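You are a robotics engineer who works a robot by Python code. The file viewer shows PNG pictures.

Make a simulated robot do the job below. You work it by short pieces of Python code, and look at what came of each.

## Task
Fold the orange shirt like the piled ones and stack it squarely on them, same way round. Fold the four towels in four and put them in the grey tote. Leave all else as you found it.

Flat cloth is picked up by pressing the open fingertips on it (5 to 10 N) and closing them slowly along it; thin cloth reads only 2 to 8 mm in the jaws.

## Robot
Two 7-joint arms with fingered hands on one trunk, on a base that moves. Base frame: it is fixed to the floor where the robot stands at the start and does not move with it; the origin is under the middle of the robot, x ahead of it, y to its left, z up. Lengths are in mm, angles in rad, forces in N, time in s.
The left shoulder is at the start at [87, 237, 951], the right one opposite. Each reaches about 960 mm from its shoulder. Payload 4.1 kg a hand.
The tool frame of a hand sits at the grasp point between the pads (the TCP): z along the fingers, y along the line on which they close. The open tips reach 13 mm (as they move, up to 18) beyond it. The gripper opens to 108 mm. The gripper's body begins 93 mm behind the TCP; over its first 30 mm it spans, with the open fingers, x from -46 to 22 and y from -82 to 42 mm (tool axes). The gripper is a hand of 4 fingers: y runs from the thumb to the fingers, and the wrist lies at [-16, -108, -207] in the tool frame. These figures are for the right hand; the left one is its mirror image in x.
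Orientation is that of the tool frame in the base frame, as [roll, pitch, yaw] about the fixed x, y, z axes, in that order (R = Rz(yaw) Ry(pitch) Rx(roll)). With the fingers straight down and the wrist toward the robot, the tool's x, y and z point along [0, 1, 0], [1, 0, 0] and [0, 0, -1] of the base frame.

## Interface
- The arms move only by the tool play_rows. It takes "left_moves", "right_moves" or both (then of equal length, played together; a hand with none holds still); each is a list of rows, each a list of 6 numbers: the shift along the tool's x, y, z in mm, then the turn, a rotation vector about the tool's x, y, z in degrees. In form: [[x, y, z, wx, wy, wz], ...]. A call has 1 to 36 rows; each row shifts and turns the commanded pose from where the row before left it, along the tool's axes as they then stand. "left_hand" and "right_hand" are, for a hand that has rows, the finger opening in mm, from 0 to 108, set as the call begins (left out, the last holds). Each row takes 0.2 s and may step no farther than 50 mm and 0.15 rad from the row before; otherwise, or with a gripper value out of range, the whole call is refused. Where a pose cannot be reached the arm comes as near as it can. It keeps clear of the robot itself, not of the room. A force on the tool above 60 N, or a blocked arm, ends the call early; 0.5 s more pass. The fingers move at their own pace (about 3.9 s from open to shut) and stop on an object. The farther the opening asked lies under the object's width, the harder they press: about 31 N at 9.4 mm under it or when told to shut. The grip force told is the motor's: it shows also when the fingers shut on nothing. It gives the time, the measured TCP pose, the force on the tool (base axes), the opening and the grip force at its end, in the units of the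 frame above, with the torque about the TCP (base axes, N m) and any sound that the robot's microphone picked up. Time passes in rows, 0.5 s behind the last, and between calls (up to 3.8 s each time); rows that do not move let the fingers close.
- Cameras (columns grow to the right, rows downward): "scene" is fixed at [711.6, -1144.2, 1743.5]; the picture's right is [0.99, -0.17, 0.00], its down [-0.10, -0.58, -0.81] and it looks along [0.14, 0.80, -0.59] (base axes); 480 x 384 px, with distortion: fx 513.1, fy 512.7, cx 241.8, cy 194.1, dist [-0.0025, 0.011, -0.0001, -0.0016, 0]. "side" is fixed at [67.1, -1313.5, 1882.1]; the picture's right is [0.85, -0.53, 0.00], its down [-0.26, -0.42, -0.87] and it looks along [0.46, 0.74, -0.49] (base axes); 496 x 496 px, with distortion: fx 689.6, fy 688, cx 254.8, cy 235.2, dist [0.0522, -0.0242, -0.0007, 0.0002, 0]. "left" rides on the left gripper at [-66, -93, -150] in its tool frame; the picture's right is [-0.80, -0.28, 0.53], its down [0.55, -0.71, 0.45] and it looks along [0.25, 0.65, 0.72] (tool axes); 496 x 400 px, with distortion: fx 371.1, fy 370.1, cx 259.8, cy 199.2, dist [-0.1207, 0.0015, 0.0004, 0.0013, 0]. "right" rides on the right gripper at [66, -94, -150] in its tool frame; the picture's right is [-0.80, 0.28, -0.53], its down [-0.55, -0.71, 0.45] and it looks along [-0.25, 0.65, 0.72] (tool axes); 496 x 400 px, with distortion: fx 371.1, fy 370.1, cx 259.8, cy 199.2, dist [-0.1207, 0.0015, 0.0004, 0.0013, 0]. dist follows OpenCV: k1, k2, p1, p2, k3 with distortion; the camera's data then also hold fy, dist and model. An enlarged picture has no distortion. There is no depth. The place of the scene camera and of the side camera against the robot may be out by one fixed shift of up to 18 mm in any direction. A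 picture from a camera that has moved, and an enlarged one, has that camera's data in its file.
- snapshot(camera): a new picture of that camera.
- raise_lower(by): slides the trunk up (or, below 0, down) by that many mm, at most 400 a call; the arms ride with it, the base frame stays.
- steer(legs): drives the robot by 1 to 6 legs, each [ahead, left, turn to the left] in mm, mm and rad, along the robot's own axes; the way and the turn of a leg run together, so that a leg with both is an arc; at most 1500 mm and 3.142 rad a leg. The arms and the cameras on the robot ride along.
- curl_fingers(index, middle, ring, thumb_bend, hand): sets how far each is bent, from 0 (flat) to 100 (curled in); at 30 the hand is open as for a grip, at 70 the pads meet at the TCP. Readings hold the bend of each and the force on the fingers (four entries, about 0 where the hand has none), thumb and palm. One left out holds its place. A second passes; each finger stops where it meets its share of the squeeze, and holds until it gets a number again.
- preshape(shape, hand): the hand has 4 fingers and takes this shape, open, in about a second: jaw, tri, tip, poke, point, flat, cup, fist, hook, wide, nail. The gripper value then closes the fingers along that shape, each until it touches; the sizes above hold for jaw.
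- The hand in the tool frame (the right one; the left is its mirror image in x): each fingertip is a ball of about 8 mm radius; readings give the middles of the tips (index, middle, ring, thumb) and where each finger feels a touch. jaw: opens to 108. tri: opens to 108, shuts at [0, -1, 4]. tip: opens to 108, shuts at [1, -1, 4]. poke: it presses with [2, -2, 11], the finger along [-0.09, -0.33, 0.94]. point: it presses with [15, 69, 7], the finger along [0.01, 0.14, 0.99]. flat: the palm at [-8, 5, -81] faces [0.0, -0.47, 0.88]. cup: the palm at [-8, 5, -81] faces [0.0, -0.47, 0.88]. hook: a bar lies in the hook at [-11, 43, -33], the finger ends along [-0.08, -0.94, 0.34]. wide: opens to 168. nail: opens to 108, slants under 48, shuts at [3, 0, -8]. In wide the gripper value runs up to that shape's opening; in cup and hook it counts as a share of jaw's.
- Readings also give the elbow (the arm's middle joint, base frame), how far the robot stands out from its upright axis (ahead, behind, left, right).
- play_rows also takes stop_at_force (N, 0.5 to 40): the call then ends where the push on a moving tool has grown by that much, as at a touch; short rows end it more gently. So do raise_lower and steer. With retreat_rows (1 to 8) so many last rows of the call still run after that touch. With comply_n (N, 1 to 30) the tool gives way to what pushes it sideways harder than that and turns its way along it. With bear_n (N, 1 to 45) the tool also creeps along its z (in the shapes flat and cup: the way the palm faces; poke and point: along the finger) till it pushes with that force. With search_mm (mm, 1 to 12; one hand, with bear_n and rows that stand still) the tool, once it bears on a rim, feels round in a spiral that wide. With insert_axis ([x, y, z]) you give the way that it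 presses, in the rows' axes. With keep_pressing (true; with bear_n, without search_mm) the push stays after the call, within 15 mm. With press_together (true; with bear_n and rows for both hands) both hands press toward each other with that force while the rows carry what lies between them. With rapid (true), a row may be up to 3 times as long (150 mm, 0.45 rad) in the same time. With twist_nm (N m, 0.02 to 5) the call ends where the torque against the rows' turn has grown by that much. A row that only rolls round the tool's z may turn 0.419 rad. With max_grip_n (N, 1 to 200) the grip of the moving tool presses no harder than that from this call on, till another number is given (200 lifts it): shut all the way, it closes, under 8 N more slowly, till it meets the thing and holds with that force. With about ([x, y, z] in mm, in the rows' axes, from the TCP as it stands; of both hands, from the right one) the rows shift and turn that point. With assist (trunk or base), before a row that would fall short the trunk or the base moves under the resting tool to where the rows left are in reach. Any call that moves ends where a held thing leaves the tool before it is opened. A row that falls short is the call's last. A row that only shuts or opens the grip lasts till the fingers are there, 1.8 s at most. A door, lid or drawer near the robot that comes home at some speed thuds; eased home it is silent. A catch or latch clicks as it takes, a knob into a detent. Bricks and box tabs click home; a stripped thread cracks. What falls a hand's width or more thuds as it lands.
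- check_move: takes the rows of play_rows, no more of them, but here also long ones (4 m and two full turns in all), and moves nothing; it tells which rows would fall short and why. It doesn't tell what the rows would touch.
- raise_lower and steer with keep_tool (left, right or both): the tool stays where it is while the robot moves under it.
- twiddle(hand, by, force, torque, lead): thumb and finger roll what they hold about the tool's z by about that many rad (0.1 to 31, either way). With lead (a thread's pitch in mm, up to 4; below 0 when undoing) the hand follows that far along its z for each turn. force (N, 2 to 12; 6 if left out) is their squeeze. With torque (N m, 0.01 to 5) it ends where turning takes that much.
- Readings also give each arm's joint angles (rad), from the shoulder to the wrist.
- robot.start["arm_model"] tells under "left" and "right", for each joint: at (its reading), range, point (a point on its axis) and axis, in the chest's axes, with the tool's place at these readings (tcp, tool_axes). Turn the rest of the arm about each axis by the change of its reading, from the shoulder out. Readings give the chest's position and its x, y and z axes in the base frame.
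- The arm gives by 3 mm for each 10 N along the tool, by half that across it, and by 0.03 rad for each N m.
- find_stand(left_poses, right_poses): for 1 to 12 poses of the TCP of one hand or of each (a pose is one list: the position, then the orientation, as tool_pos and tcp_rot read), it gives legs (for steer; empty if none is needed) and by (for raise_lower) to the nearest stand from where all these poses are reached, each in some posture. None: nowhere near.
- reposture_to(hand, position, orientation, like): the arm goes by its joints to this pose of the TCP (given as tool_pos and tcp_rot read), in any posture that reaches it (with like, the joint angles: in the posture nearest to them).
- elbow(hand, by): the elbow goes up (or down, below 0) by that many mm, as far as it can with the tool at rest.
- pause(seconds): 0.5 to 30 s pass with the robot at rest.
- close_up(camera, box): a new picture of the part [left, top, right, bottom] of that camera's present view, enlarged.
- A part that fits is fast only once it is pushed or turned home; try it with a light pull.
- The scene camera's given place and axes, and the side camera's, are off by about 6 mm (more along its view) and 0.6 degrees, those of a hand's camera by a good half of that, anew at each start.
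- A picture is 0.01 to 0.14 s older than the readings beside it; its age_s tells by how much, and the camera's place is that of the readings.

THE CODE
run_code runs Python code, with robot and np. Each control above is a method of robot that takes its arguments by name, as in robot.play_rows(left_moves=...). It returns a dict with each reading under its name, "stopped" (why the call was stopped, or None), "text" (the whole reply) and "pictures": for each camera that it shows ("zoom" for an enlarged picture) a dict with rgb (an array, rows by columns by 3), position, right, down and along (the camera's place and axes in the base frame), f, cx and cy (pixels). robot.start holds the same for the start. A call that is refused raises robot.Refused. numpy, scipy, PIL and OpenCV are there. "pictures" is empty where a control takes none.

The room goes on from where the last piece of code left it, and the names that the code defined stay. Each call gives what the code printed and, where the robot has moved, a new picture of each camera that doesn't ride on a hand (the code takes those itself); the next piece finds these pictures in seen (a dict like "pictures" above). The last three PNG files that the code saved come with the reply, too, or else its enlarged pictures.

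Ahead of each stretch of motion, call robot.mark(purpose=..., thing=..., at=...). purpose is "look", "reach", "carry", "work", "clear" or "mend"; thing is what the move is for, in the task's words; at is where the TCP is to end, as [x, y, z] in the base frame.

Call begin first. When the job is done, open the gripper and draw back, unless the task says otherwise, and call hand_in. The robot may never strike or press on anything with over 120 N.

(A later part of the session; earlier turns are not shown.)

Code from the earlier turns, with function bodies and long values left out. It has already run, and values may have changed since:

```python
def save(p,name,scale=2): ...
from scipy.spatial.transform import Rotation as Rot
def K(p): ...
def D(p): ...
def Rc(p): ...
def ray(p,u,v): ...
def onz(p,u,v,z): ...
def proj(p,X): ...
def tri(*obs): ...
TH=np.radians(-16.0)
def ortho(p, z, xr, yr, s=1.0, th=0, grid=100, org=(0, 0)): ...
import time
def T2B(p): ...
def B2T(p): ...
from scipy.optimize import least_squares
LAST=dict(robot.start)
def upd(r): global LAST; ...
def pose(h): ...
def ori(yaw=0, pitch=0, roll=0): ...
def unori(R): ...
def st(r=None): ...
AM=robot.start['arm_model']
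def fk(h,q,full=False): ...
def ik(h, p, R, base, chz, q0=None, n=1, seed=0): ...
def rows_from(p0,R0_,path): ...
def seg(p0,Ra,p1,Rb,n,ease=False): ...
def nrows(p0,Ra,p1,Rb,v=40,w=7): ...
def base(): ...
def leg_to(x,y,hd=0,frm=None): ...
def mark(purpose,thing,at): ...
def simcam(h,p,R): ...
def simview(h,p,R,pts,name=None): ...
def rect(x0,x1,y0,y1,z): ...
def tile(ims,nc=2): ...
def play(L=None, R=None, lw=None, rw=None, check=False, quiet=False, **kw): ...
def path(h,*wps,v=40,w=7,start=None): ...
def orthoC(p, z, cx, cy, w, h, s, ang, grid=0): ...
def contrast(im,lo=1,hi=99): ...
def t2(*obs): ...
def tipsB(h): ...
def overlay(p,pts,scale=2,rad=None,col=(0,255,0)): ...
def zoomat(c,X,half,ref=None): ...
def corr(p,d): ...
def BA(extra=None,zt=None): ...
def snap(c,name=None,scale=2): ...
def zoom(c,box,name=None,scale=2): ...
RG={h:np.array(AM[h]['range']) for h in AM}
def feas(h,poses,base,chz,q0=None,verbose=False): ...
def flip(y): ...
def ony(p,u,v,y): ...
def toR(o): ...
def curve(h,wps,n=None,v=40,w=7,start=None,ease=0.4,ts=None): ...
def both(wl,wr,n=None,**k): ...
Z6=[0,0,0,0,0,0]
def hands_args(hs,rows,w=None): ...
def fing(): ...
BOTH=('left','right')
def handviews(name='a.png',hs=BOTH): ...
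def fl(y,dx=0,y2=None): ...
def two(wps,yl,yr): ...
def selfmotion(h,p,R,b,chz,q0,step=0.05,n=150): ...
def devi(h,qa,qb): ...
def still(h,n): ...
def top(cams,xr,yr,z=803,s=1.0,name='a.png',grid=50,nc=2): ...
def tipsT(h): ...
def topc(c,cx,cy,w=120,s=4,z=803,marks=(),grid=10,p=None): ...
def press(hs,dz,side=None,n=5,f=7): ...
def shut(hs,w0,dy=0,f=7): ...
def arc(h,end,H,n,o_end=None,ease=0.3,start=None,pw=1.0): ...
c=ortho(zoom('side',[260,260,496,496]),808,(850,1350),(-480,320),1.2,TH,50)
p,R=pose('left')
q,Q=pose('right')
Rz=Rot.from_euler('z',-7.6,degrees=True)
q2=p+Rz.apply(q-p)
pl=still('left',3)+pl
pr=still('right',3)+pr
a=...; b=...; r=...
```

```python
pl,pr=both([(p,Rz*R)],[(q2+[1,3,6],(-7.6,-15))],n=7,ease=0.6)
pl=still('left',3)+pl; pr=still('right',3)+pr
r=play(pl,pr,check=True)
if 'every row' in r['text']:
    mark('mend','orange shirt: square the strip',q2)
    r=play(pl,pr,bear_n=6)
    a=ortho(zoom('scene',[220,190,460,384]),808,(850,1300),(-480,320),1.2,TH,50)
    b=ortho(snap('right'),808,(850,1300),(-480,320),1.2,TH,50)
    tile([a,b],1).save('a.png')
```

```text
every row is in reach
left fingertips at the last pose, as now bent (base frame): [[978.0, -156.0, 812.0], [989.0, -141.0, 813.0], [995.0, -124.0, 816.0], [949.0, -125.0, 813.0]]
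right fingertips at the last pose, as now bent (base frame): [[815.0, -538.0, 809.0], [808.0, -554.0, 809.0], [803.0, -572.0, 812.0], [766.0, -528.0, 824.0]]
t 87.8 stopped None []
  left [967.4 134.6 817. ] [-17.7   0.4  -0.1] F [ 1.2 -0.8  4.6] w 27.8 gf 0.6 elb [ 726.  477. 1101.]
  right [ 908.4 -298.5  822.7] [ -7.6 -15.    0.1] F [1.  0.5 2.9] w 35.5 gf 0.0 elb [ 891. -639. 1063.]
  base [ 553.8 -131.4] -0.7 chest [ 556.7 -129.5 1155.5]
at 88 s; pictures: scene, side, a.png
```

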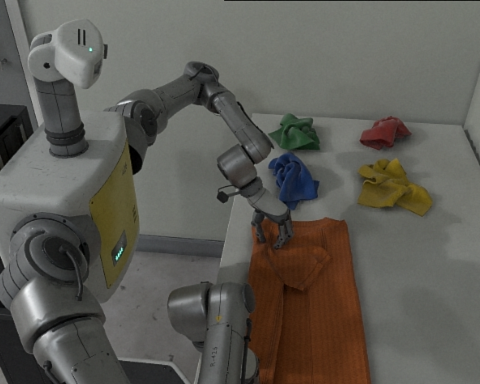

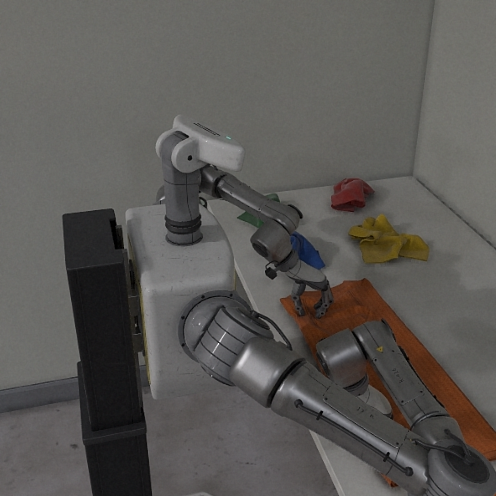

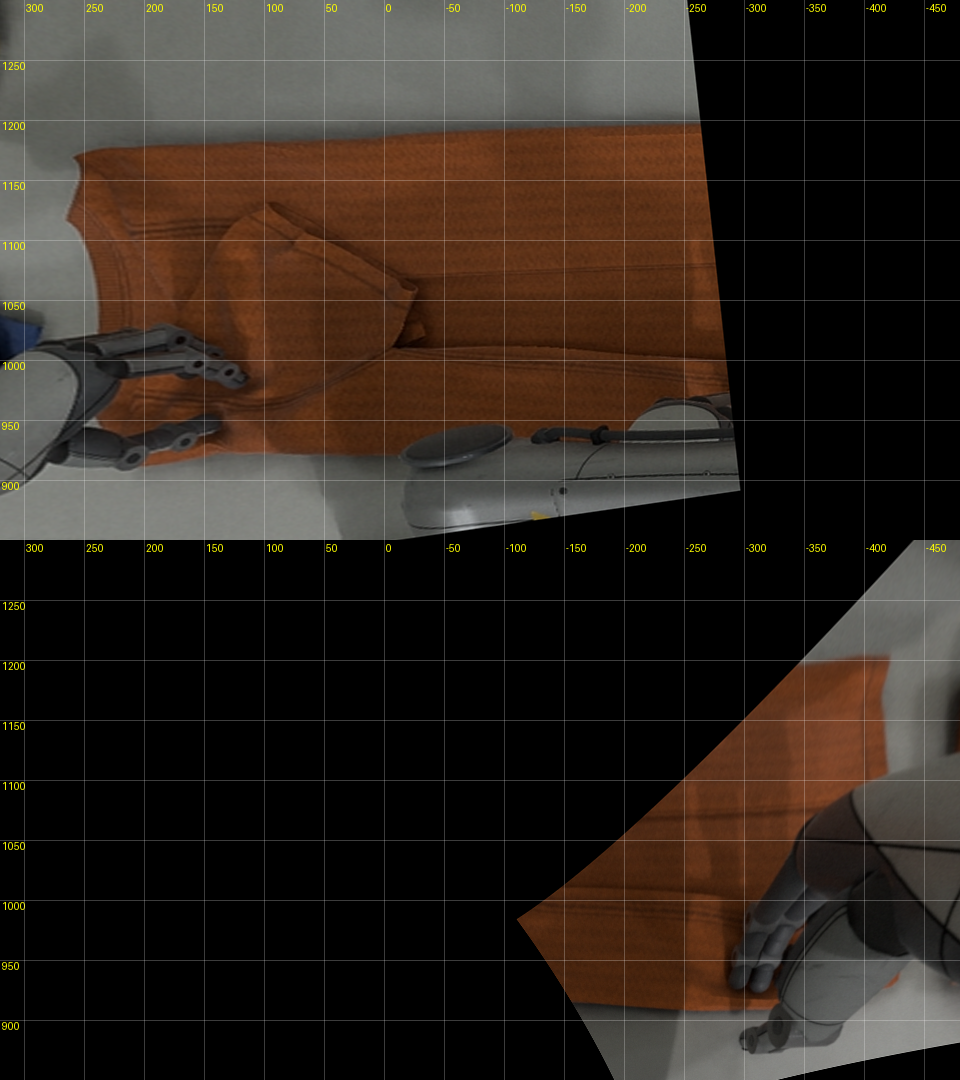

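```python
QN={'left':np.array([0.9,1.1,-0.7,1.9,-2.0,1.3,-2.2]),'right':np.array([1.1,1.1,-0.9,1.9,-1.9,1.3,-2.2])}
def ikm(h,p,o,b,chz,q0=None):
    # best joint margin (j2 kept off the shoulder singularity)
    R=toR(o); Rb=Rot.from_euler('z',b[2],degrees=True); pc=Rb.inv().apply(np.array(p,float)-[b[0],b[1],chz]); Rcst=(Rb.inv()*R).as_matrix()
    rg=RG[h].copy(); rg[1,1]=1.8; rg[0,0]=-0.3
    s=np.clip(QN[h] if q0 is None else q0,rg[:,0]+.01,rg[:,1]-.01)
    def f(q):
        P_,A=fkf(h,q); M=A@Rcst.T; w=0.5*np.array([M[2,1]-M[1,2],M[0,2]-M[2,0],M[1,0]-M[0,1]])
        m=np.minimum(q-rg[:,0],rg[:,1]-q)
        return np.r_[P_-pc,250*w,100*(3-np.trace(M))/4,4*np.maximum(0,0.5-m)**2,0.1*(q-QN[h])]
    r=least_squares(f,s,bounds=(rg[:,0],rg[:,1]),max_nfev=40); q=r.x
    return np.linalg.norm(r.fun[:7]),np.minimum(q-rg[:,0],rg[:,1]-q).min(),q
_pre={}
for h in AM:
    ax=[np.array(a)/np.linalg.norm(a) for a in AM[h]['axis']]
    Ks=[np.array([[0,-a[2],a[1]],[a[2],0,-a[0]],[-a[1],a[0],0]]) for a in ax]
    _pre[h]=(Ks,[k@k for k in Ks],[np.array(p) for p in AM[h]['point']],np.array(AM[h]['at']),np.array(AM[h]['tcp']),np.array(AM[h]['tool_axes']).T)
I3=np.eye(3)
def fkf(h,q):
    Ks,K2,ps,at,tcp,A=_pre[h]; R=I3;t=np.zeros(3); d=q-at; s=np.sin(d);c=1-np.cos(d)
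    for i in range(7):
        Ri=I3+s[i]*Ks[i]+c[i]*K2[i]; t=t+R@(ps[i]-Ri@ps[i]); R=R@Ri
    return R@tcp+t,R@A
def score(h,poses,b,chz):
    q=None;ms=[]
    for p,o in poses:
        e,m,q=ikm(h,p,o,b,chz,q); ms.append(round(float(m if e<2 else -e/100),2))
    return ms
t0=time.time()
for nm,hl,hr,yl,yr in [('L far',1175,950,0,0),('L near',950,1175,0,0),('L far y90',1170,945,-90,90),('L near y90',945,1170,-90,90)]:
    for b in [(500,-500,0),(500,-620,0),(560,-600,0),(500,-500,-25)]:
        print(nm,b,score('left',[((hl,-395,815),(yl,0)),((hl,-795,850),(yl,0))],b,1200),score('right',[((hr,-395,815),(yr,0)),((hr,-795,850),(yr,0))],b,1200))
print(time.time()-t0)
```

```text
L far (500, -500, 0) [0.41, 0.0] [0.43, 0.16]
L far (500, -620, 0) [0.48, 0.44] [0.35, 0.15]
L far (560, -600, 0) [0.41, 0.44] [0.32, -0.06]
L far (500, -500, -25) [0.4, 0.48] [0.25, 0.45]
L near (500, -500, 0) [0.26, 0.2] [0.58, 0.68]
L near (500, -620, 0) [0.19, 0.42] [0.29, 0.5]
L near (560, -600, 0) [0.03, 0.36] [0.42, 0.5]
L near (500, -500, -25) [-0.08, 0.33] [-0.04, 0.42]
L far y90 (500, -500, 0) [0.09, -0.24] [-0.12, -0.2]
L far y90 (500, -620, 0) [0.05, 0.1] [-0.18, 0.08]
L far y90 (560, -600, 0) [0.05, 0.16] [0.39, 0.07]
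L far y90 (500, -500, -25) [0.02, 0.09] [-1.0, -1.0]
L near y90 (500, -500, 0) [0.22, 0.19] [0.11, 0.02]
L near y90 (500, -620, 0) [0.04, 0.4] [-1.09, 0.05]
L near y90 (560, -600, 0) [0.1, 0.43] [-0.83, 0.04]
L near y90 (500, -500, -25) [0.16, 0.4] [-1.0, -1.0]
2.4250428676605225
at 88 s; pictures: none, as the robot has not moved
```

```python
t0=time.time()
for h in BOTH:
  for x in (945,1160):
    for yaw in (-90,90):
      res=[]
      for bx in (480,560):
        for hd in (0,-25,25):
          for chz in (1200,):
            row=[]
            for dy in (-400,-250,-100,50,200,350):
                row.append(score(h,[((x,dy,830),(yaw,0))],(bx,0,hd),chz)[0])
            res.append((bx,hd,row))
      if max(max(r[2]) for r in res)>0.1:
          print(h,x,yaw)
          for r in res: print('    ',r)
print(time.time()-t0)
```

```text
left 945 -90
     (480, 0, [-0.54, -0.29, -0.21, 0.25, 0.06, -0.27])
     (480, -25, [-0.06, 0.22, 0.44, 0.21, -0.28, -0.6])
     (480, 25, [-1.07, -1.0, -1.0, -1.0, -1.0, -1.0])
     (560, 0, [-0.23, 0.07, 0.42, 0.4, 0.09, -0.42])
     (560, -25, [0.34, 0.42, 0.29, 0.13, -0.21, -0.96])
     (560, 25, [-1.0, -1.0, -1.0, -1.0, -1.0, -1.0])
left 945 90
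     (480, 0, [-1.0, -1.0, -1.0, -1.0, -1.0, 0.36])
     (480, -25, [-1.0, -1.0, -1.0, -1.0, -1.0, -1.0])
     (480, 25, [-1.06, -1.0, -0.27, 0.28, 0.32, 0.36])
     (560, 0, [-1.0, -1.0, -1.0, -1.0, -1.0, 0.33])
     (560, -25, [-1.0, -1.0, -1.0, -1.0, -1.0, -1.0])
     (560, 25, [-1.01, -1.0, -0.16, 0.29, 0.41, 0.37])
left 1160 -90
     (480, 0, [-1.43, -1.15, 0.1, 0.1, 0.05, -1.0])
     (480, -25, [-0.92, -0.74, 0.1, 0.03, -0.06, -0.12])
     (480, 25, [-1.64, -1.02, -1.0, -1.0, -1.0, -1.0])
     (560, 0, [-1.09, -0.83, 0.18, 0.14, 0.05, -1.0])
     (560, -25, [-0.6, -0.42, 0.16, 0.04, -0.2, -0.35])
     (560, 25, [-1.35, -1.0, -1.0, -1.0, -1.0, -1.0])
left 1160 90
     (480, 0, [-1.0, -1.0, -1.0, -1.0, 0.33, 0.29])
     (480, -25, [-1.0, -1.0, -1.0, -1.0, -1.0, -1.0])
     (480, 25, [-2.74, -1.88, -1.07, -0.41, -0.04, 0.36])
     (560, 0, [-1.0, -1.0, -1.0, -1.0, 0.38, 0.38])
     (560, -25, [-1.0, -1.0, -1.0, -1.0, -1.0, -1.0])
     (560, 25, [-1.33, -1.59, -0.71, 0.05, 0.34, 0.35])
right 945 -90
     (480, 0, [-1.0, -1.0, -1.0, -1.0, -1.0, -1.0])
     (480, -25, [0.41, 0.35, 0.35, 0.01, -1.0, -1.0])
     (480, 25, [-1.0, -1.0, -1.0, -1.0, -1.0, -1.0])
     (560, 0, [-1.0, -1.0, -1.0, -1.0, -1.0, -1.0])
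     (560, -25, [0.39, 0.38, 0.39, 0.05, -1.0, -1.0])
     (560, 25, [-1.0, -1.0, -1.0, -1.0, -1.0, -1.0])
right 945 90
     (480, 0, [-0.4, 0.0, 0.19, 0.33, -0.25, -0.44])
     (480, -25, [-1.0, -1.0, -1.0, -1.0, -1.0, -1.0])
     (480, 25, [-0.59, -0.44, 0.07, 0.43, 0.36, 0.04])
     (560, 0, [-0.58, 0.0, 0.3, 0.45, 0.25, -0.12])
     (560, -25, [-1.0, -1.0, -1.0, -1.0, -1.0, -1.0])
     (560, 25, [-0.7, -0.41, 0.13, 0.21, 0.43, 0.4])
right 1160 -90
     (480, 0, [0.41, -1.0, -1.0, -1.0, -1.0, -1.0])
     (480, -25, [0.31, 0.17, -0.26, -0.84, -1.61, -2.46])
     (480, 25, [-1.0, -1.0, -1.0, -1.0, -1.0, -1.0])
     (560, 0, [0.42, -1.0, -1.0, -1.0, -1.0, -1.0])
     (560, -25, [0.42, 0.36, 0.2, -0.44, -1.3, -2.21])
     (560, 25, [-1.0, -1.0, -1.0, -1.0, -1.0, -1.0])
right 1160 90
     (480, 0, [-1.0, 0.04, 0.08, 0.11, -1.1, -0.6])
     (480, -25, [-1.0, -1.0, -1.0, -1.0, -1.0, -1.35])
     (480, 25, [-0.07, -0.13, 0.0, 0.08, -0.71, -0.84])
     (560, 0, [-0.07, 0.02, 0.11, 0.17, -0.79, -0.98])
     (560, -25, [-1.0, -1.0, -1.0, -1.0, -1.0, -1.12])
     (560, 25, [-0.32, -0.3, 0.0, 0.13, -0.4, -0.52])
12.099737167358398
at 88 s; pictures: none, as the robot has not moved
```

```python
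t0=time.time()
dys=(100,0,-100,-200,-300,-400,-500,-600)
for xl,xr in((945,1165),(1165,945)):
  for bx in (560,640,720):
    for hd in (-30,-45,-60):
      for chz in (1150,1280):
        rl=[score('left',[((xl,dy,840),(-90,0))],(bx,0,hd),chz)[0] for dy in dys]
        rr=[score('right',[((xr,dy,840),(-90,0))],(bx,0,hd),chz)[0] for dy in dys]
        m=np.minimum(rl,rr)
        if (m>0.1).sum()>=4: print(xl,bx,hd,chz,m.tolist())
print(time.time()-t0)
```

```text
945 560 -30 1150 [-0.83, -0.3, 0.11, 0.36, 0.37, 0.39, 0.14, -0.25]
945 640 -30 1150 [-0.53, -0.35, -0.02, 0.21, 0.36, 0.41, 0.4, 0.0]
945 640 -30 1280 [-0.81, -0.21, 0.17, 0.32, 0.35, 0.37, 0.39, -0.18]
945 640 -45 1150 [-1.14, -0.59, -0.4, 0.02, 0.28, 0.42, 0.43, 0.37]
945 640 -45 1280 [-1.44, -0.85, -0.32, 0.07, 0.26, 0.38, 0.48, 0.24]
945 720 -30 1150 [-0.84, -0.81, -0.39, 0.11, 0.36, 0.37, 0.42, 0.16]
945 720 -30 1280 [-0.59, -0.1, 0.07, 0.14, 0.26, 0.39, 0.31, 0.0]
945 720 -45 1150 [-1.02, -1.06, -0.79, -0.18, 0.22, 0.39, 0.42, 0.44]
945 720 -45 1280 [-1.2, -0.55, -0.07, 0.03, 0.15, 0.3, 0.44, 0.39]
1165 720 -30 1150 [-0.26, 0.1, 0.32, 0.31, 0.19, 0.16, -0.1, -0.45]
1165 720 -30 1280 [-0.46, 0.02, 0.24, 0.38, 0.28, 0.15, -0.2, -0.6]
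1165 720 -45 1150 [-0.8, -0.11, 0.15, 0.3, 0.35, 0.36, 0.21, -0.12]
1165 720 -45 1280 [-0.84, -0.22, 0.11, 0.34, 0.29, 0.29, 0.17, -0.24]
1165 720 -60 1150 [-1.45, -0.86, -0.19, 0.17, 0.33, 0.39, 0.39, 0.17]
1165 720 -60 1280 [-1.07, -0.55, 0.0, 0.2, 0.3, 0.35, 0.39, 0.08]
22.384374380111694
at 88 s; pictures: none, as the robot has not moved
```

```python
for bx,hd in((680,-40),(700,-45),(660,-35)):
  for chz in (1155,1230):
    ps=[(-280,815,0),(-280,950,0),(-370,950,-10),(-470,850,0),(-400,860,-25),(-450,860,-25)]
    print(bx,hd,chz,score('left',[((1170,dy,z_),(-90,pt)) for dy,z_,pt in ps],(bx,0,hd),chz),score('right',[((945,dy,z_),(-90,pt)) for dy,z_,pt in ps],(bx,0,hd),chz))
def rel(p,o,bt,bn=None):
    # pose wanted (table frame) at stand bt -> the pose with the same place on the robot at stand bn (now)
    bn=base() if bn is None else bn; Rz=Rot.from_euler('z',bn[2]-bt[2],degrees=True)
    return np.array([bn[0],bn[1],0])+Rz.apply(np.array(p,float)-[bt[0],bt[1],0]),Rz*toR(o)
BT=(700,-95,-45)
wl=rel((1172,-380,940),(-90,0),BT);wr=rel((948,-380,940),(-90,0),BT); print(wl[0],wr[0])
pl,pr=both([(pose('left')[0]+[5,0,45],None),wl],[(pose('right')[0]+[5,0,45],None),wr],v=35)
r=play(pl,pr,check=True)
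```

```text
680 -40 1155 [0.29, 0.13, 0.03, -0.03, -0.14, -0.28] [0.4, 0.36, 0.36, 0.41, 0.48, 0.52]
680 -40 1230 [0.36, 0.29, 0.05, -0.05, -0.17, -0.3] [0.4, 0.41, 0.38, 0.43, 0.54, 0.61]
700 -45 1155 [0.38, 0.3, 0.15, 0.17, 0.02, -0.1] [0.36, 0.36, 0.37, 0.41, 0.49, 0.51]
700 -45 1230 [0.39, 0.36, 0.19, 0.19, 0.0, -0.13] [0.31, 0.4, 0.39, 0.41, 0.55, 0.5]
660 -35 1155 [0.13, 0.0, -0.12, -0.19, -0.32, -0.46] [0.39, 0.37, 0.36, 0.42, 0.47, 0.52]
660 -35 1230 [0.23, 0.04, -0.11, -0.21, -0.34, -0.48] [0.38, 0.41, 0.38, 0.45, 0.53, 0.6]
[1090.58094946   -5.51643522  940.        ] [ 930.33932164 -162.03678762  940.        ]
every row is in reach
left fingertips at the last pose, as now bent (base frame): [[1049.0, -327.0, 932.0], [1065.0, -320.0, 932.0], [1078.0, -307.0, 936.0], [1037.0, -287.0, 933.0]]
right fingertips at the last pose, as now bent (base frame): [[870.0, -429.0, 934.0], [854.0, -438.0, 933.0], [838.0, -449.0, 937.0], [836.0, -390.0, 935.0]]
at 88 s; pictures: scene, side
```

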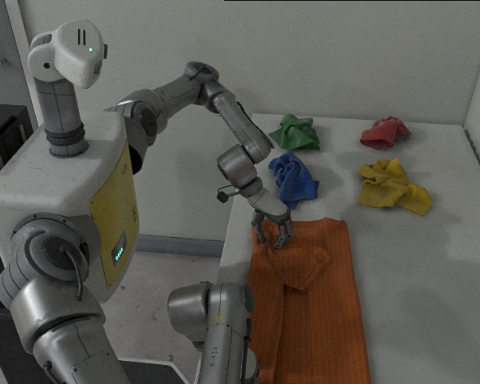

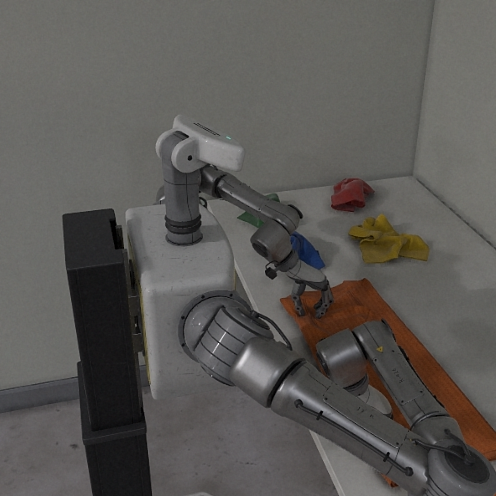

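```python
BT=(700,-85,-50)
wl=rel((1172,-370,940),(-90,0),BT);wr=rel((948,-370,940),(-90,0),BT); print(wl[0],wr[0])
pl,pr=both([(pose('left')[0]+[5,0,50],None),wl],[(pose('right')[0]+[5,0,50],None),wr],v=35)
r=play(pl,pr,check=True)
if 'every row' in r['text']:
    mark('reach','orange shirt: hem corners',[1172,-380,820])
    r=play(pl,pr,lw=46,rw=46)
    r=robot.steer(legs=[leg_to(*BT)]); st(r)
    a=ortho(snap('left'),808,(850,1300),(-600,-250),1.6,TH,50)
    b=ortho(snap('right'),808,(850,1300),(-600,-250),1.6,TH,50)
    tile([a,b]).save('b.png'); handviews()
```

```text
[1077.56259082   40.78922743  940.        ] [ 931.57237835 -129.10149586  940.        ]
every row is in reach
left fingertips at the last pose, as now bent (base frame): [[1051.0, -279.0, 932.0], [1066.0, -270.0, 932.0], [1078.0, -256.0, 936.0], [1036.0, -240.0, 934.0]]
right fingertips at the last pose, as now bent (base frame): [[882.0, -396.0, 934.0], [867.0, -406.0, 933.0], [852.0, -418.0, 937.0], [845.0, -360.0, 935.0]]
t 89.7 stopped None []
  left [1078.1   40.1  937.6] [-41.   -0.6  -0.1] F [-0.4  0.5 -1.9] w 46.6 gf 0.1 elb [ 861.  416. 1103.]
  right [ 931.9 -128.4  938.6] [-40.8  -0.2  -0.1] F [-1.4 -0.4 -0.5] w 45.9 gf 0.1 elb [1020. -329. 1250.]
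  base [ 553.8 -131.4] -0.7 chest [ 558.  -128.6 1155.5]
t 92.4 stopped None []
  left [1167.8 -372.4  937. ] [-90.6  -0.4  -0.1] F [ 0.4  0.6 -2.1] w 46.6 gf 0.1 elb [1314.   37. 1103.]
  right [ 944.6 -370.1  938.5] [-90.4  -0.3  -0.1] F [ 1.1 -1.2  0.7] w 45.9 gf 0.1 elb [ 848. -567. 1249.]
  base [699.5 -84.5] -49.9 chest [ 702.8  -85.  1155.5]
at 92 s; pictures: scene, side, b.png, a.png
```

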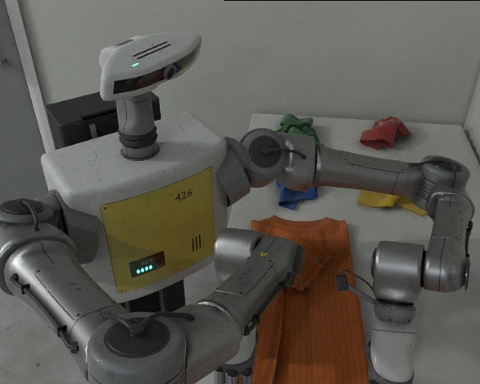

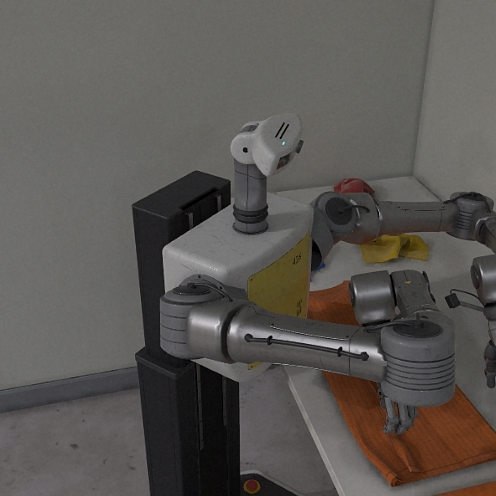

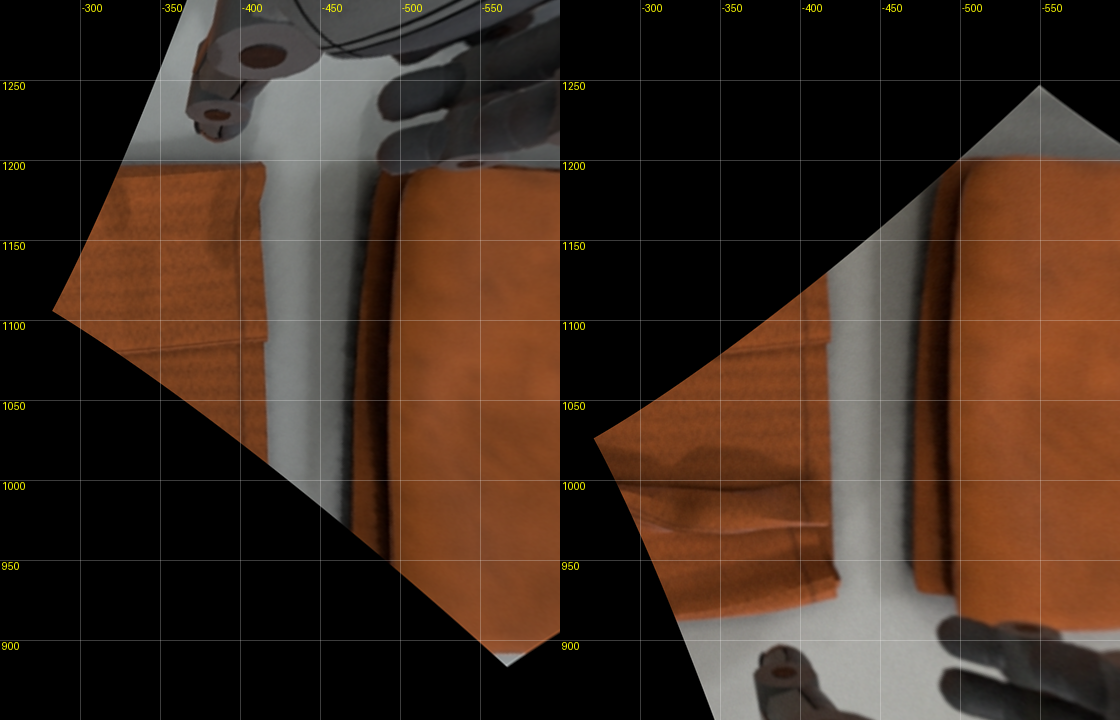

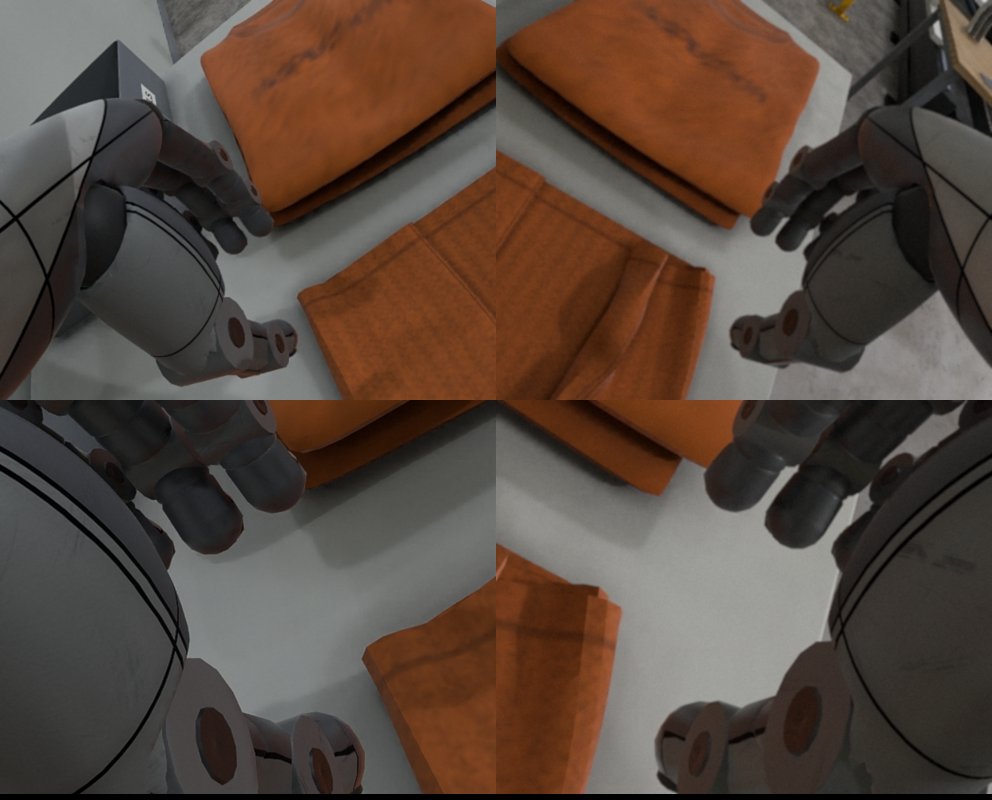

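```python
PL4=zoom('left',[180,0,496,255]);PR4=zoom('right',[0,0,340,274])
tile([ortho(PL4,830,(880,1240),(-880,-450),1.6,TH,20),ortho(PR4,830,(880,1240),(-880,-450),1.6,TH,20)]).save('b.png')
pl,pr=both([((1170,-376,822),(-89,0))],[((957,-382,822),(-89,0))],ease=0.8,v=30)
r=play(pl,pr)
press(BOTH,5,n=4)
if min(LAST['left_contact_force'][2],LAST['right_contact_force'][2])<4: 
    r=robot.play_rows(**hands_args(BOTH,[Z6]*4),bear_n=7); st(r)
shut(BOTH,46,-8); fing(); handviews()
```

```text
t 94.4 stopped None []
  left [1170.3 -377.3  821.3] [-88.9  -0.2   0.1] F [-0.3  1.6 -1. ] w 46.6 gf 0.2 elb [1298.   44. 1042.]
  right [ 957.7 -382.   821.7] [-89.2  -0.3   0. ] F [-1.2 -0.3  1.4] w 45.9 gf 0.0 elb [ 879. -540. 1221.]
  base [699.4 -84.5] -49.9 chest [ 703.1  -85.5 1156.2]
t 96.2 stopped None []
  left [1170.2 -377.8  816.4] [-88.9   0.4   0.1] F [0.8 1.8 8.4] w 42.2 gf 0.0 elb [1297.   44. 1039.]
  right [ 957.5 -382.1  816.5] [-89.1   0.1  -0.1] F [-0.8 -1.3  5.8] w 45.5 gf 0.0 elb [ 880. -538. 1216.]
  base [699.5 -84.5] -49.9 chest [ 702.3  -84.4 1156.3]
t 100.7 stopped None []
  left [1170.2 -370.7  816.6] [-88.9   0.3   0.1] F [-0.2 -1.5  7.6] w 0.0 gf 30.7 elb [1297.   52. 1042.]
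  right [ 957.  -374.7  816.8] [-89.3  -0.1   0. ] F [-1.1 -3.3  6.3] w 0.0 gf 31.3 elb [ 884. -533. 1215.]
  base [699.4 -84.5] -49.9 chest [ 702.1  -85.2 1156.3]
  left ff [0.0, 0.1, 0.0, 0.0, 0.1, 0.1] tips [[-9.1, 4.8, 3.9], [7.6, 6.1, 5.5], [26.9, -0.6, -0.3], [-0.5, -12.4, 4.1]]
  right ff [0.0, 0.1, 0.0, 0.0, 0.0, 0.0] tips [[9.6, 2.3, 5.0], [-14.0, 2.4, 3.7], [-27.6, 0.0, -0.2], [-0.2, -14.1, 4.3]]
at 101 s; pictures: scene, side, b.png, a.png
```

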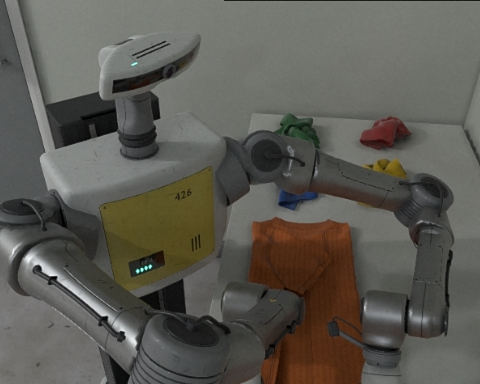

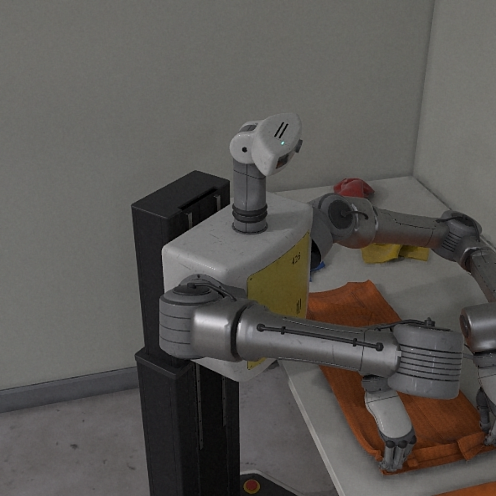

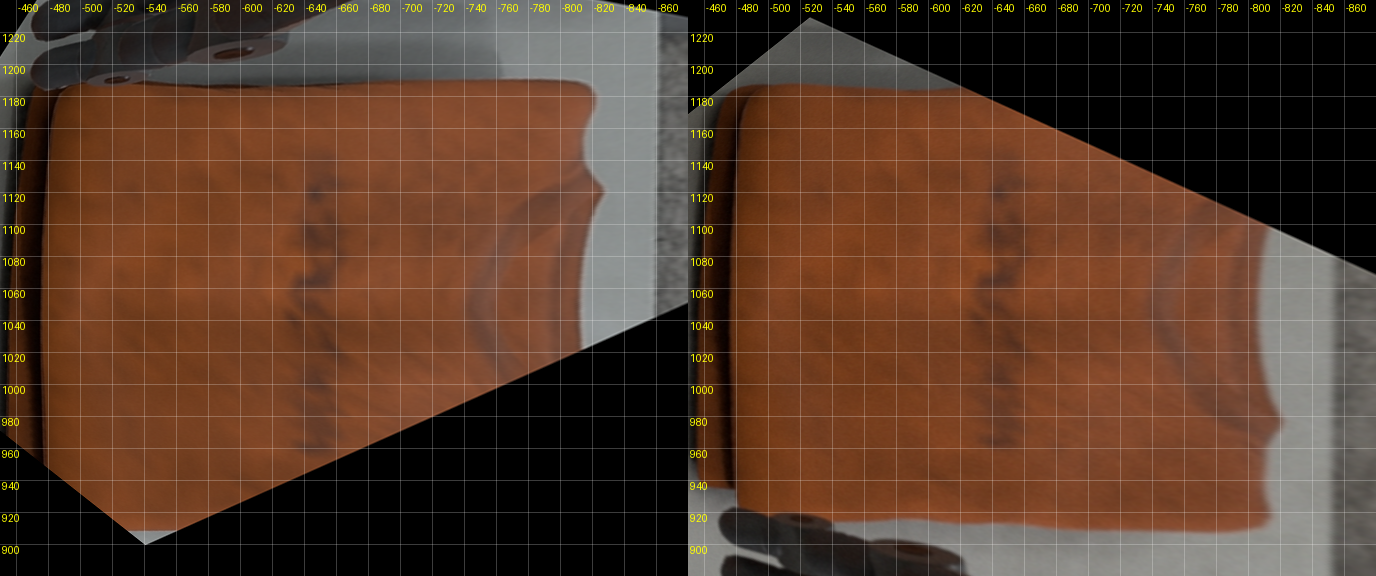

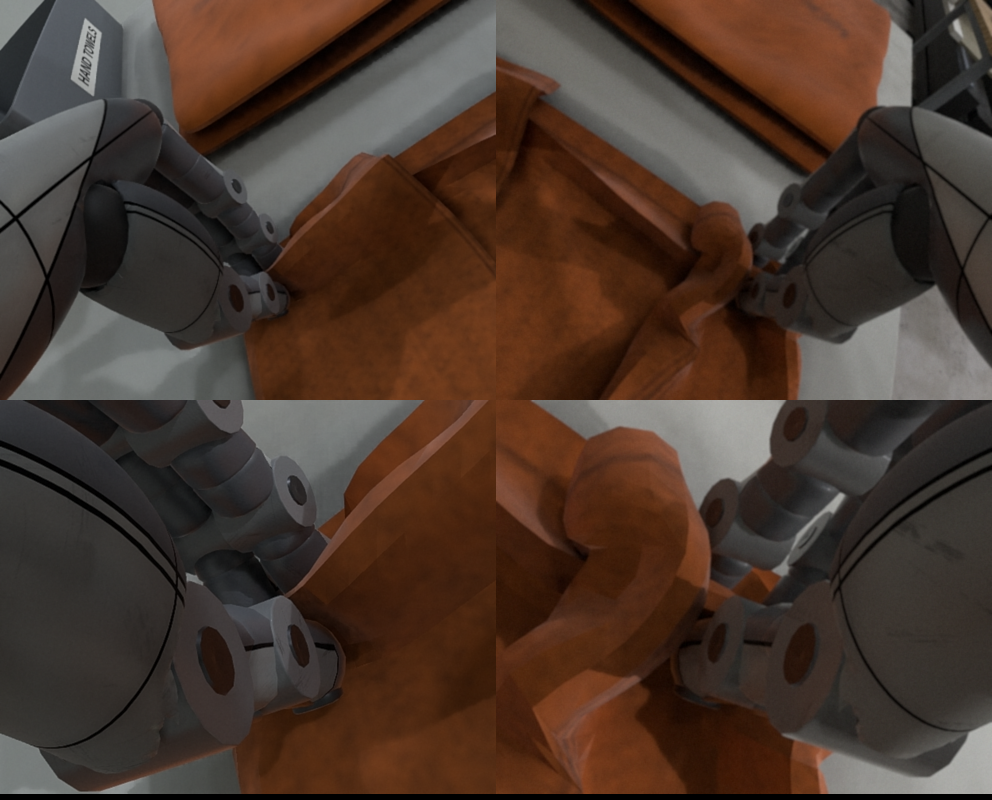

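```python
mark('carry','orange shirt: hem onto the pile',[1158,-757,850])
pl,pr=both([((1169,-385,865),(-89,0)),((1166,-430,893),(-89,0)),((1162,-535,890),(-90,0))],[((956,-388,865),(-89,0)),((953,-432,893),(-89,0)),((949,-535,890),(-90,0))],v=22)
r=play(pl,pr,check=True)
if 'every row' in r['text']:
    r=play(pl,pr); handviews()
```

```text
every row is in reach
left fingertips at the last pose, as now bent (base frame): [[959.0, -835.0, 881.0], [974.0, -841.0, 880.0], [995.0, -841.0, 885.0], [972.0, -821.0, 881.0]]
right fingertips at the last pose, as now bent (base frame): [[774.0, -781.0, 882.0], [751.0, -775.0, 883.0], [738.0, -768.0, 887.0], [769.0, -762.0, 883.0]]
t 103.4 stopped None []
  left [1161.9 -534.6  885.2] [-89.8  -0.4   0.2] F [-1.3  1.5 -0.2] w 0.0 gf 31.0 elb [1287. -115. 1059.]
  right [ 950.  -534.7  888.3] [-89.6  -0.   -0.2] F [-0.3 -0.8 -0.5] w 0.0 gf 30.9 elb [ 754. -626. 1293.]
  base [699.4 -84.5] -49.9 chest [ 702.7  -86.7 1156.2]
at 104 s; pictures: scene, side, a.png
```

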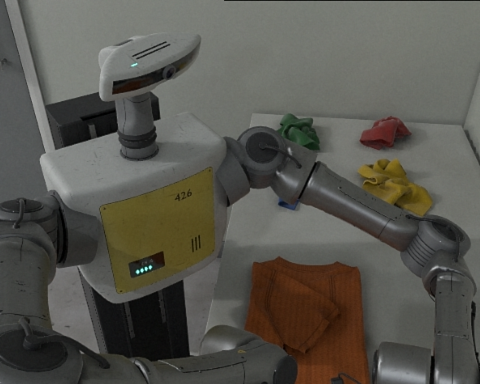

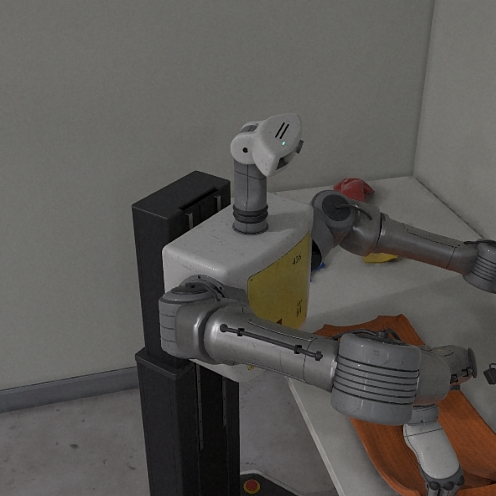

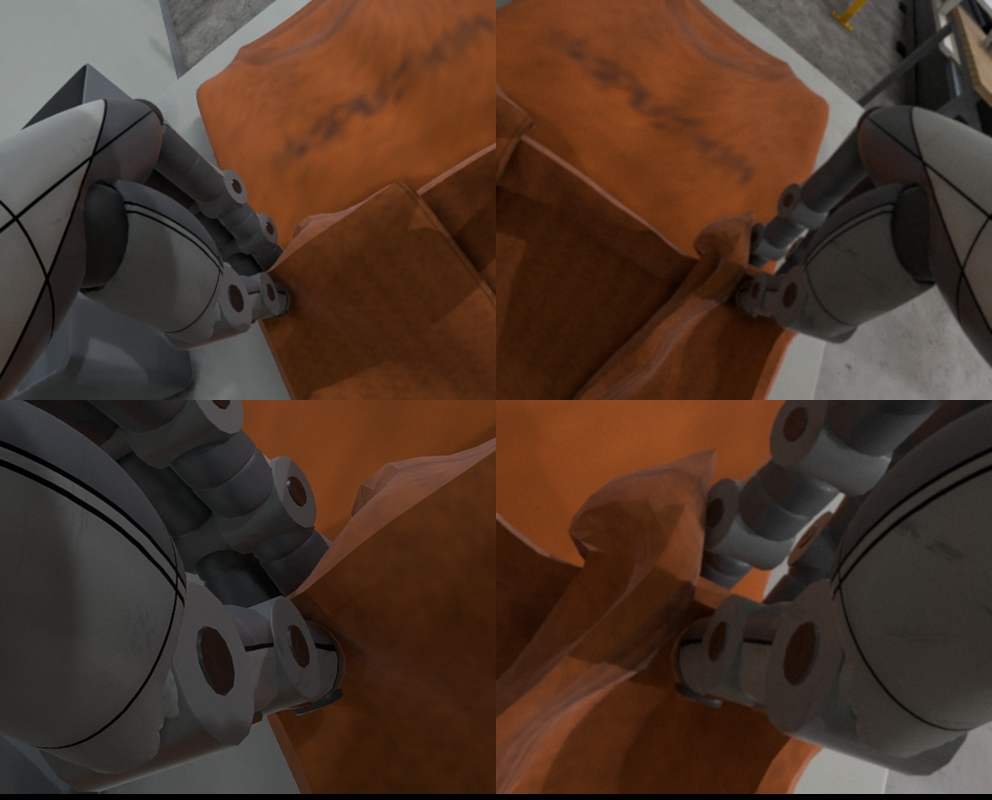

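```python
r=robot.steer(legs=[leg_to(698,-285,-50)]); st(r)
handviews()
tile([ortho(snap('left'),830,(880,1240),(-880,-600),1.6,TH,20),ortho(snap('right'),830,(880,1240),(-880,-600),1.6,TH,20)]).save('b.png')
```

```text
t 106.8 stopped None []
  left [1157.4 -736.9  885.2] [-90.2  -0.4   0.1] F [-0.8 -0.  -1.2] w 0.0 gf 31.1 elb [1283. -317. 1058.]
  right [ 945.  -737.2  888.1] [-89.6  -0.   -0.2] F [-2.5 -0.2 -0.1] w 0.0 gf 30.7 elb [ 749. -829. 1293.]
  base [ 693.4 -290. ] -50.5 chest [ 698.  -289.8 1156.2]
at 107 s; pictures: scene, side, a.png, b.png
```

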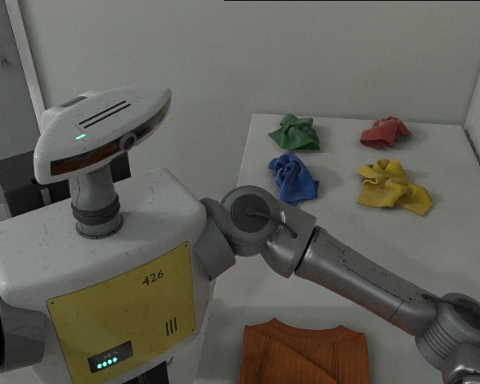

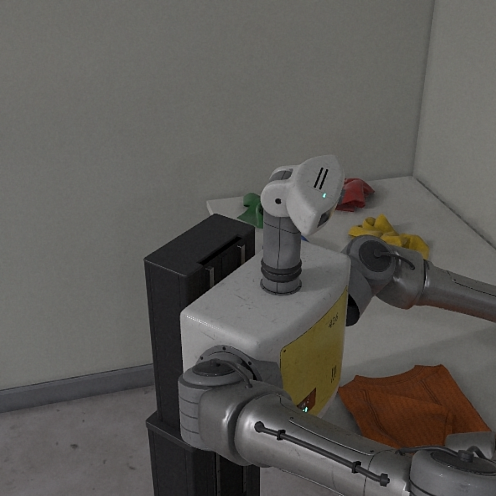

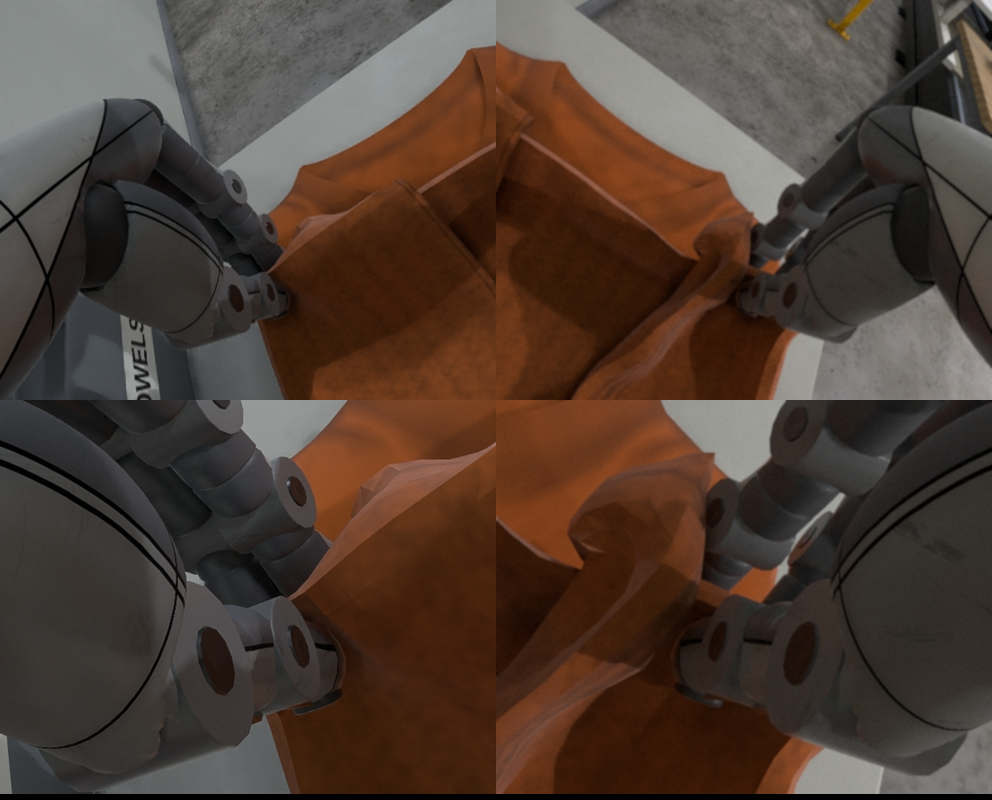

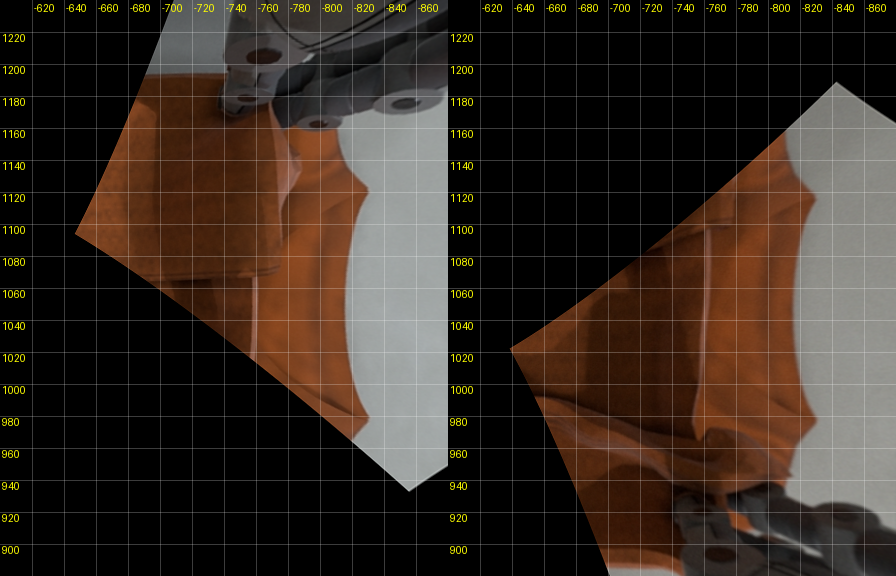

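```python
pl,pr=both([((1158,-756,868),(-90,0)),((1158,-759,849),(-90,0))],[((945,-756,868),(-90,0)),((945,-759,849),(-90,0))],n=5)
r=play(pl,pr)
mark('clear','orange shirt',[1158,-640,960])
def W(x,wps): return [((x,y,z_),(-90,pt)) for y,z_,pt in wps]
wp=[(-770,851,0),(-781,854,0),(-782,885,0),(-740,945,0),(-640,975,0)]
pl,pr=both(W(1158,wp),W(945,wp),n=16,ts=[0,.25,.47,.62,.8,1],ease=0)
r=play(pl,pr,check=True)
if 'every row' in r['text']:
    r=play(pl,pr,lw=46,rw=46); handviews()
    tile([ortho(snap('left'),835,(880,1240),(-880,-560),1.6,TH,20),ortho(snap('right'),835,(880,1240),(-880,-560),1.6,TH,20)]).save('b.png')
```

```text
t 108.3 stopped None []
  left [1157.4 -758.4  856.1] [-90.2   0.2   0.2] F [-1.4  4.  13.9] w 0.0 gf 31.1 elb [1272. -333. 1039.]
  right [ 944.7 -758.4  856.1] [-90.1  -0.1   0.2] F [-2.5  0.4 18.7] w 0.0 gf 30.8 elb [ 743. -838. 1267.]
  base [ 693.3 -289.8] -50.5 chest [ 695.4 -286.7 1150.9]
every row is in reach
left fingertips at the last pose, as now bent (base frame): [[927.0, -937.0, 964.0], [942.0, -942.0, 963.0], [963.0, -942.0, 968.0], [940.0, -923.0, 964.0]]
right fingertips at the last pose, as now bent (base frame): [[741.0, -882.0, 962.0], [718.0, -876.0, 963.0], [705.0, -869.0, 967.0], [736.0, -864.0, 964.0]]
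t 112.8 stopped None []
  left [1159.3 -638.4  968. ] [-89.7  -0.    0. ] F [ 0.2 -0.6 -1.5] w 46.2 gf 0.0 elb [1311. -235. 1106.]
  right [ 946.2 -639.1  967.3] [-90.1   0.3  -0.3] F [-1.8 -0.9  0. ] w 46.6 gf 0.1 elb [ 789. -777. 1345.]
  base [ 693.5 -289.9] -50.5 chest [ 698.2 -289.4 1150.3]
at 113 s; pictures: scene, side, a.png, b.png
```

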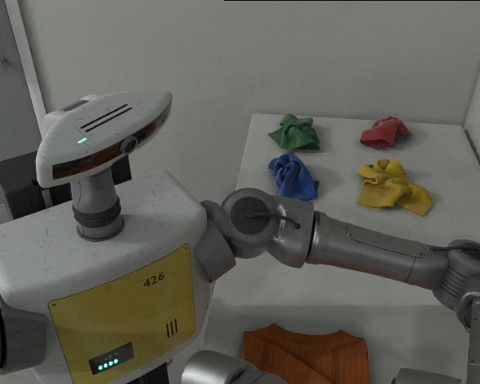

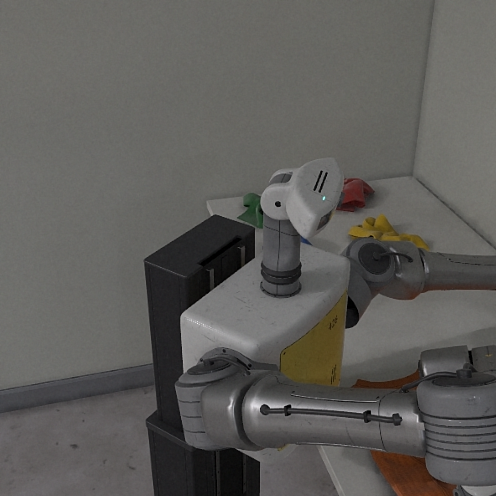

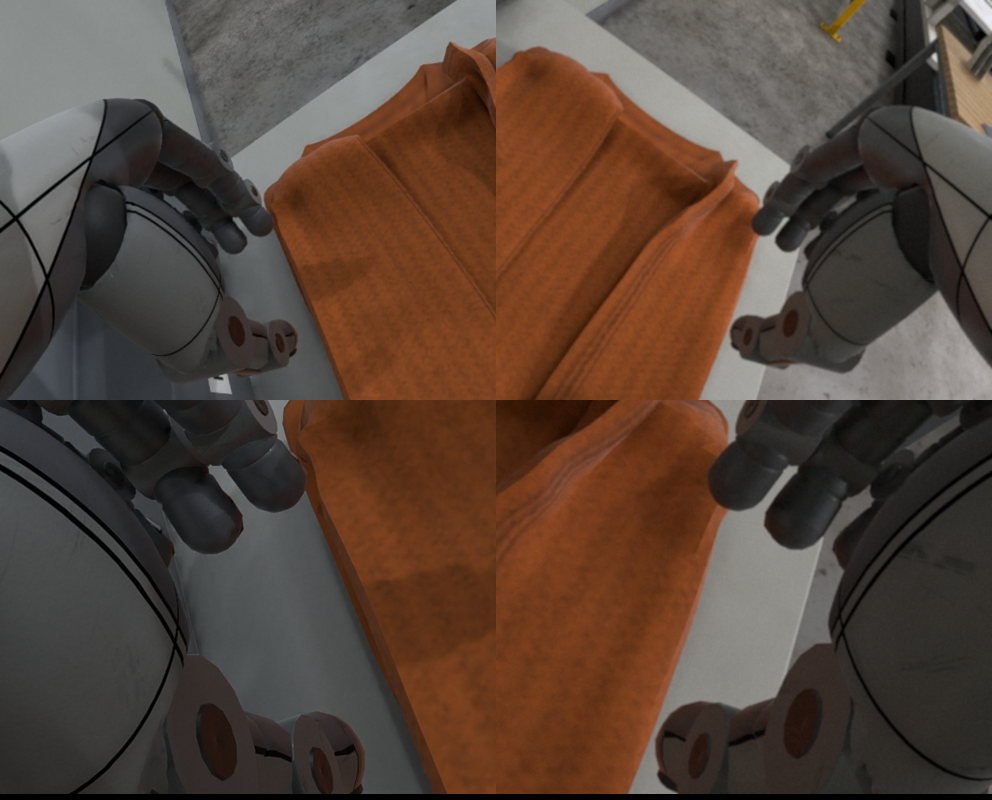

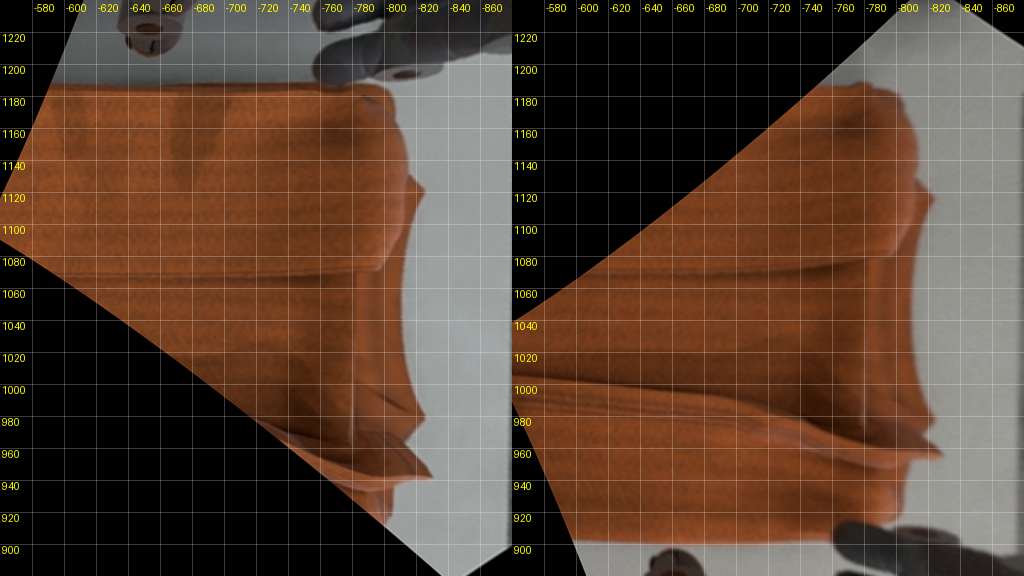

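```python
a=zoom('left',[250,20,496,218],'a.png');b=zoom('right',[10,30,280,248],'b.png')
tile([ortho(zoom('scene',[220,290,400,384]),806,(880,1240),(-300,-60),2,TH,20)]).save('c.png')
```

```text
at 113 s; pictures: a.png, b.png, c.png
```

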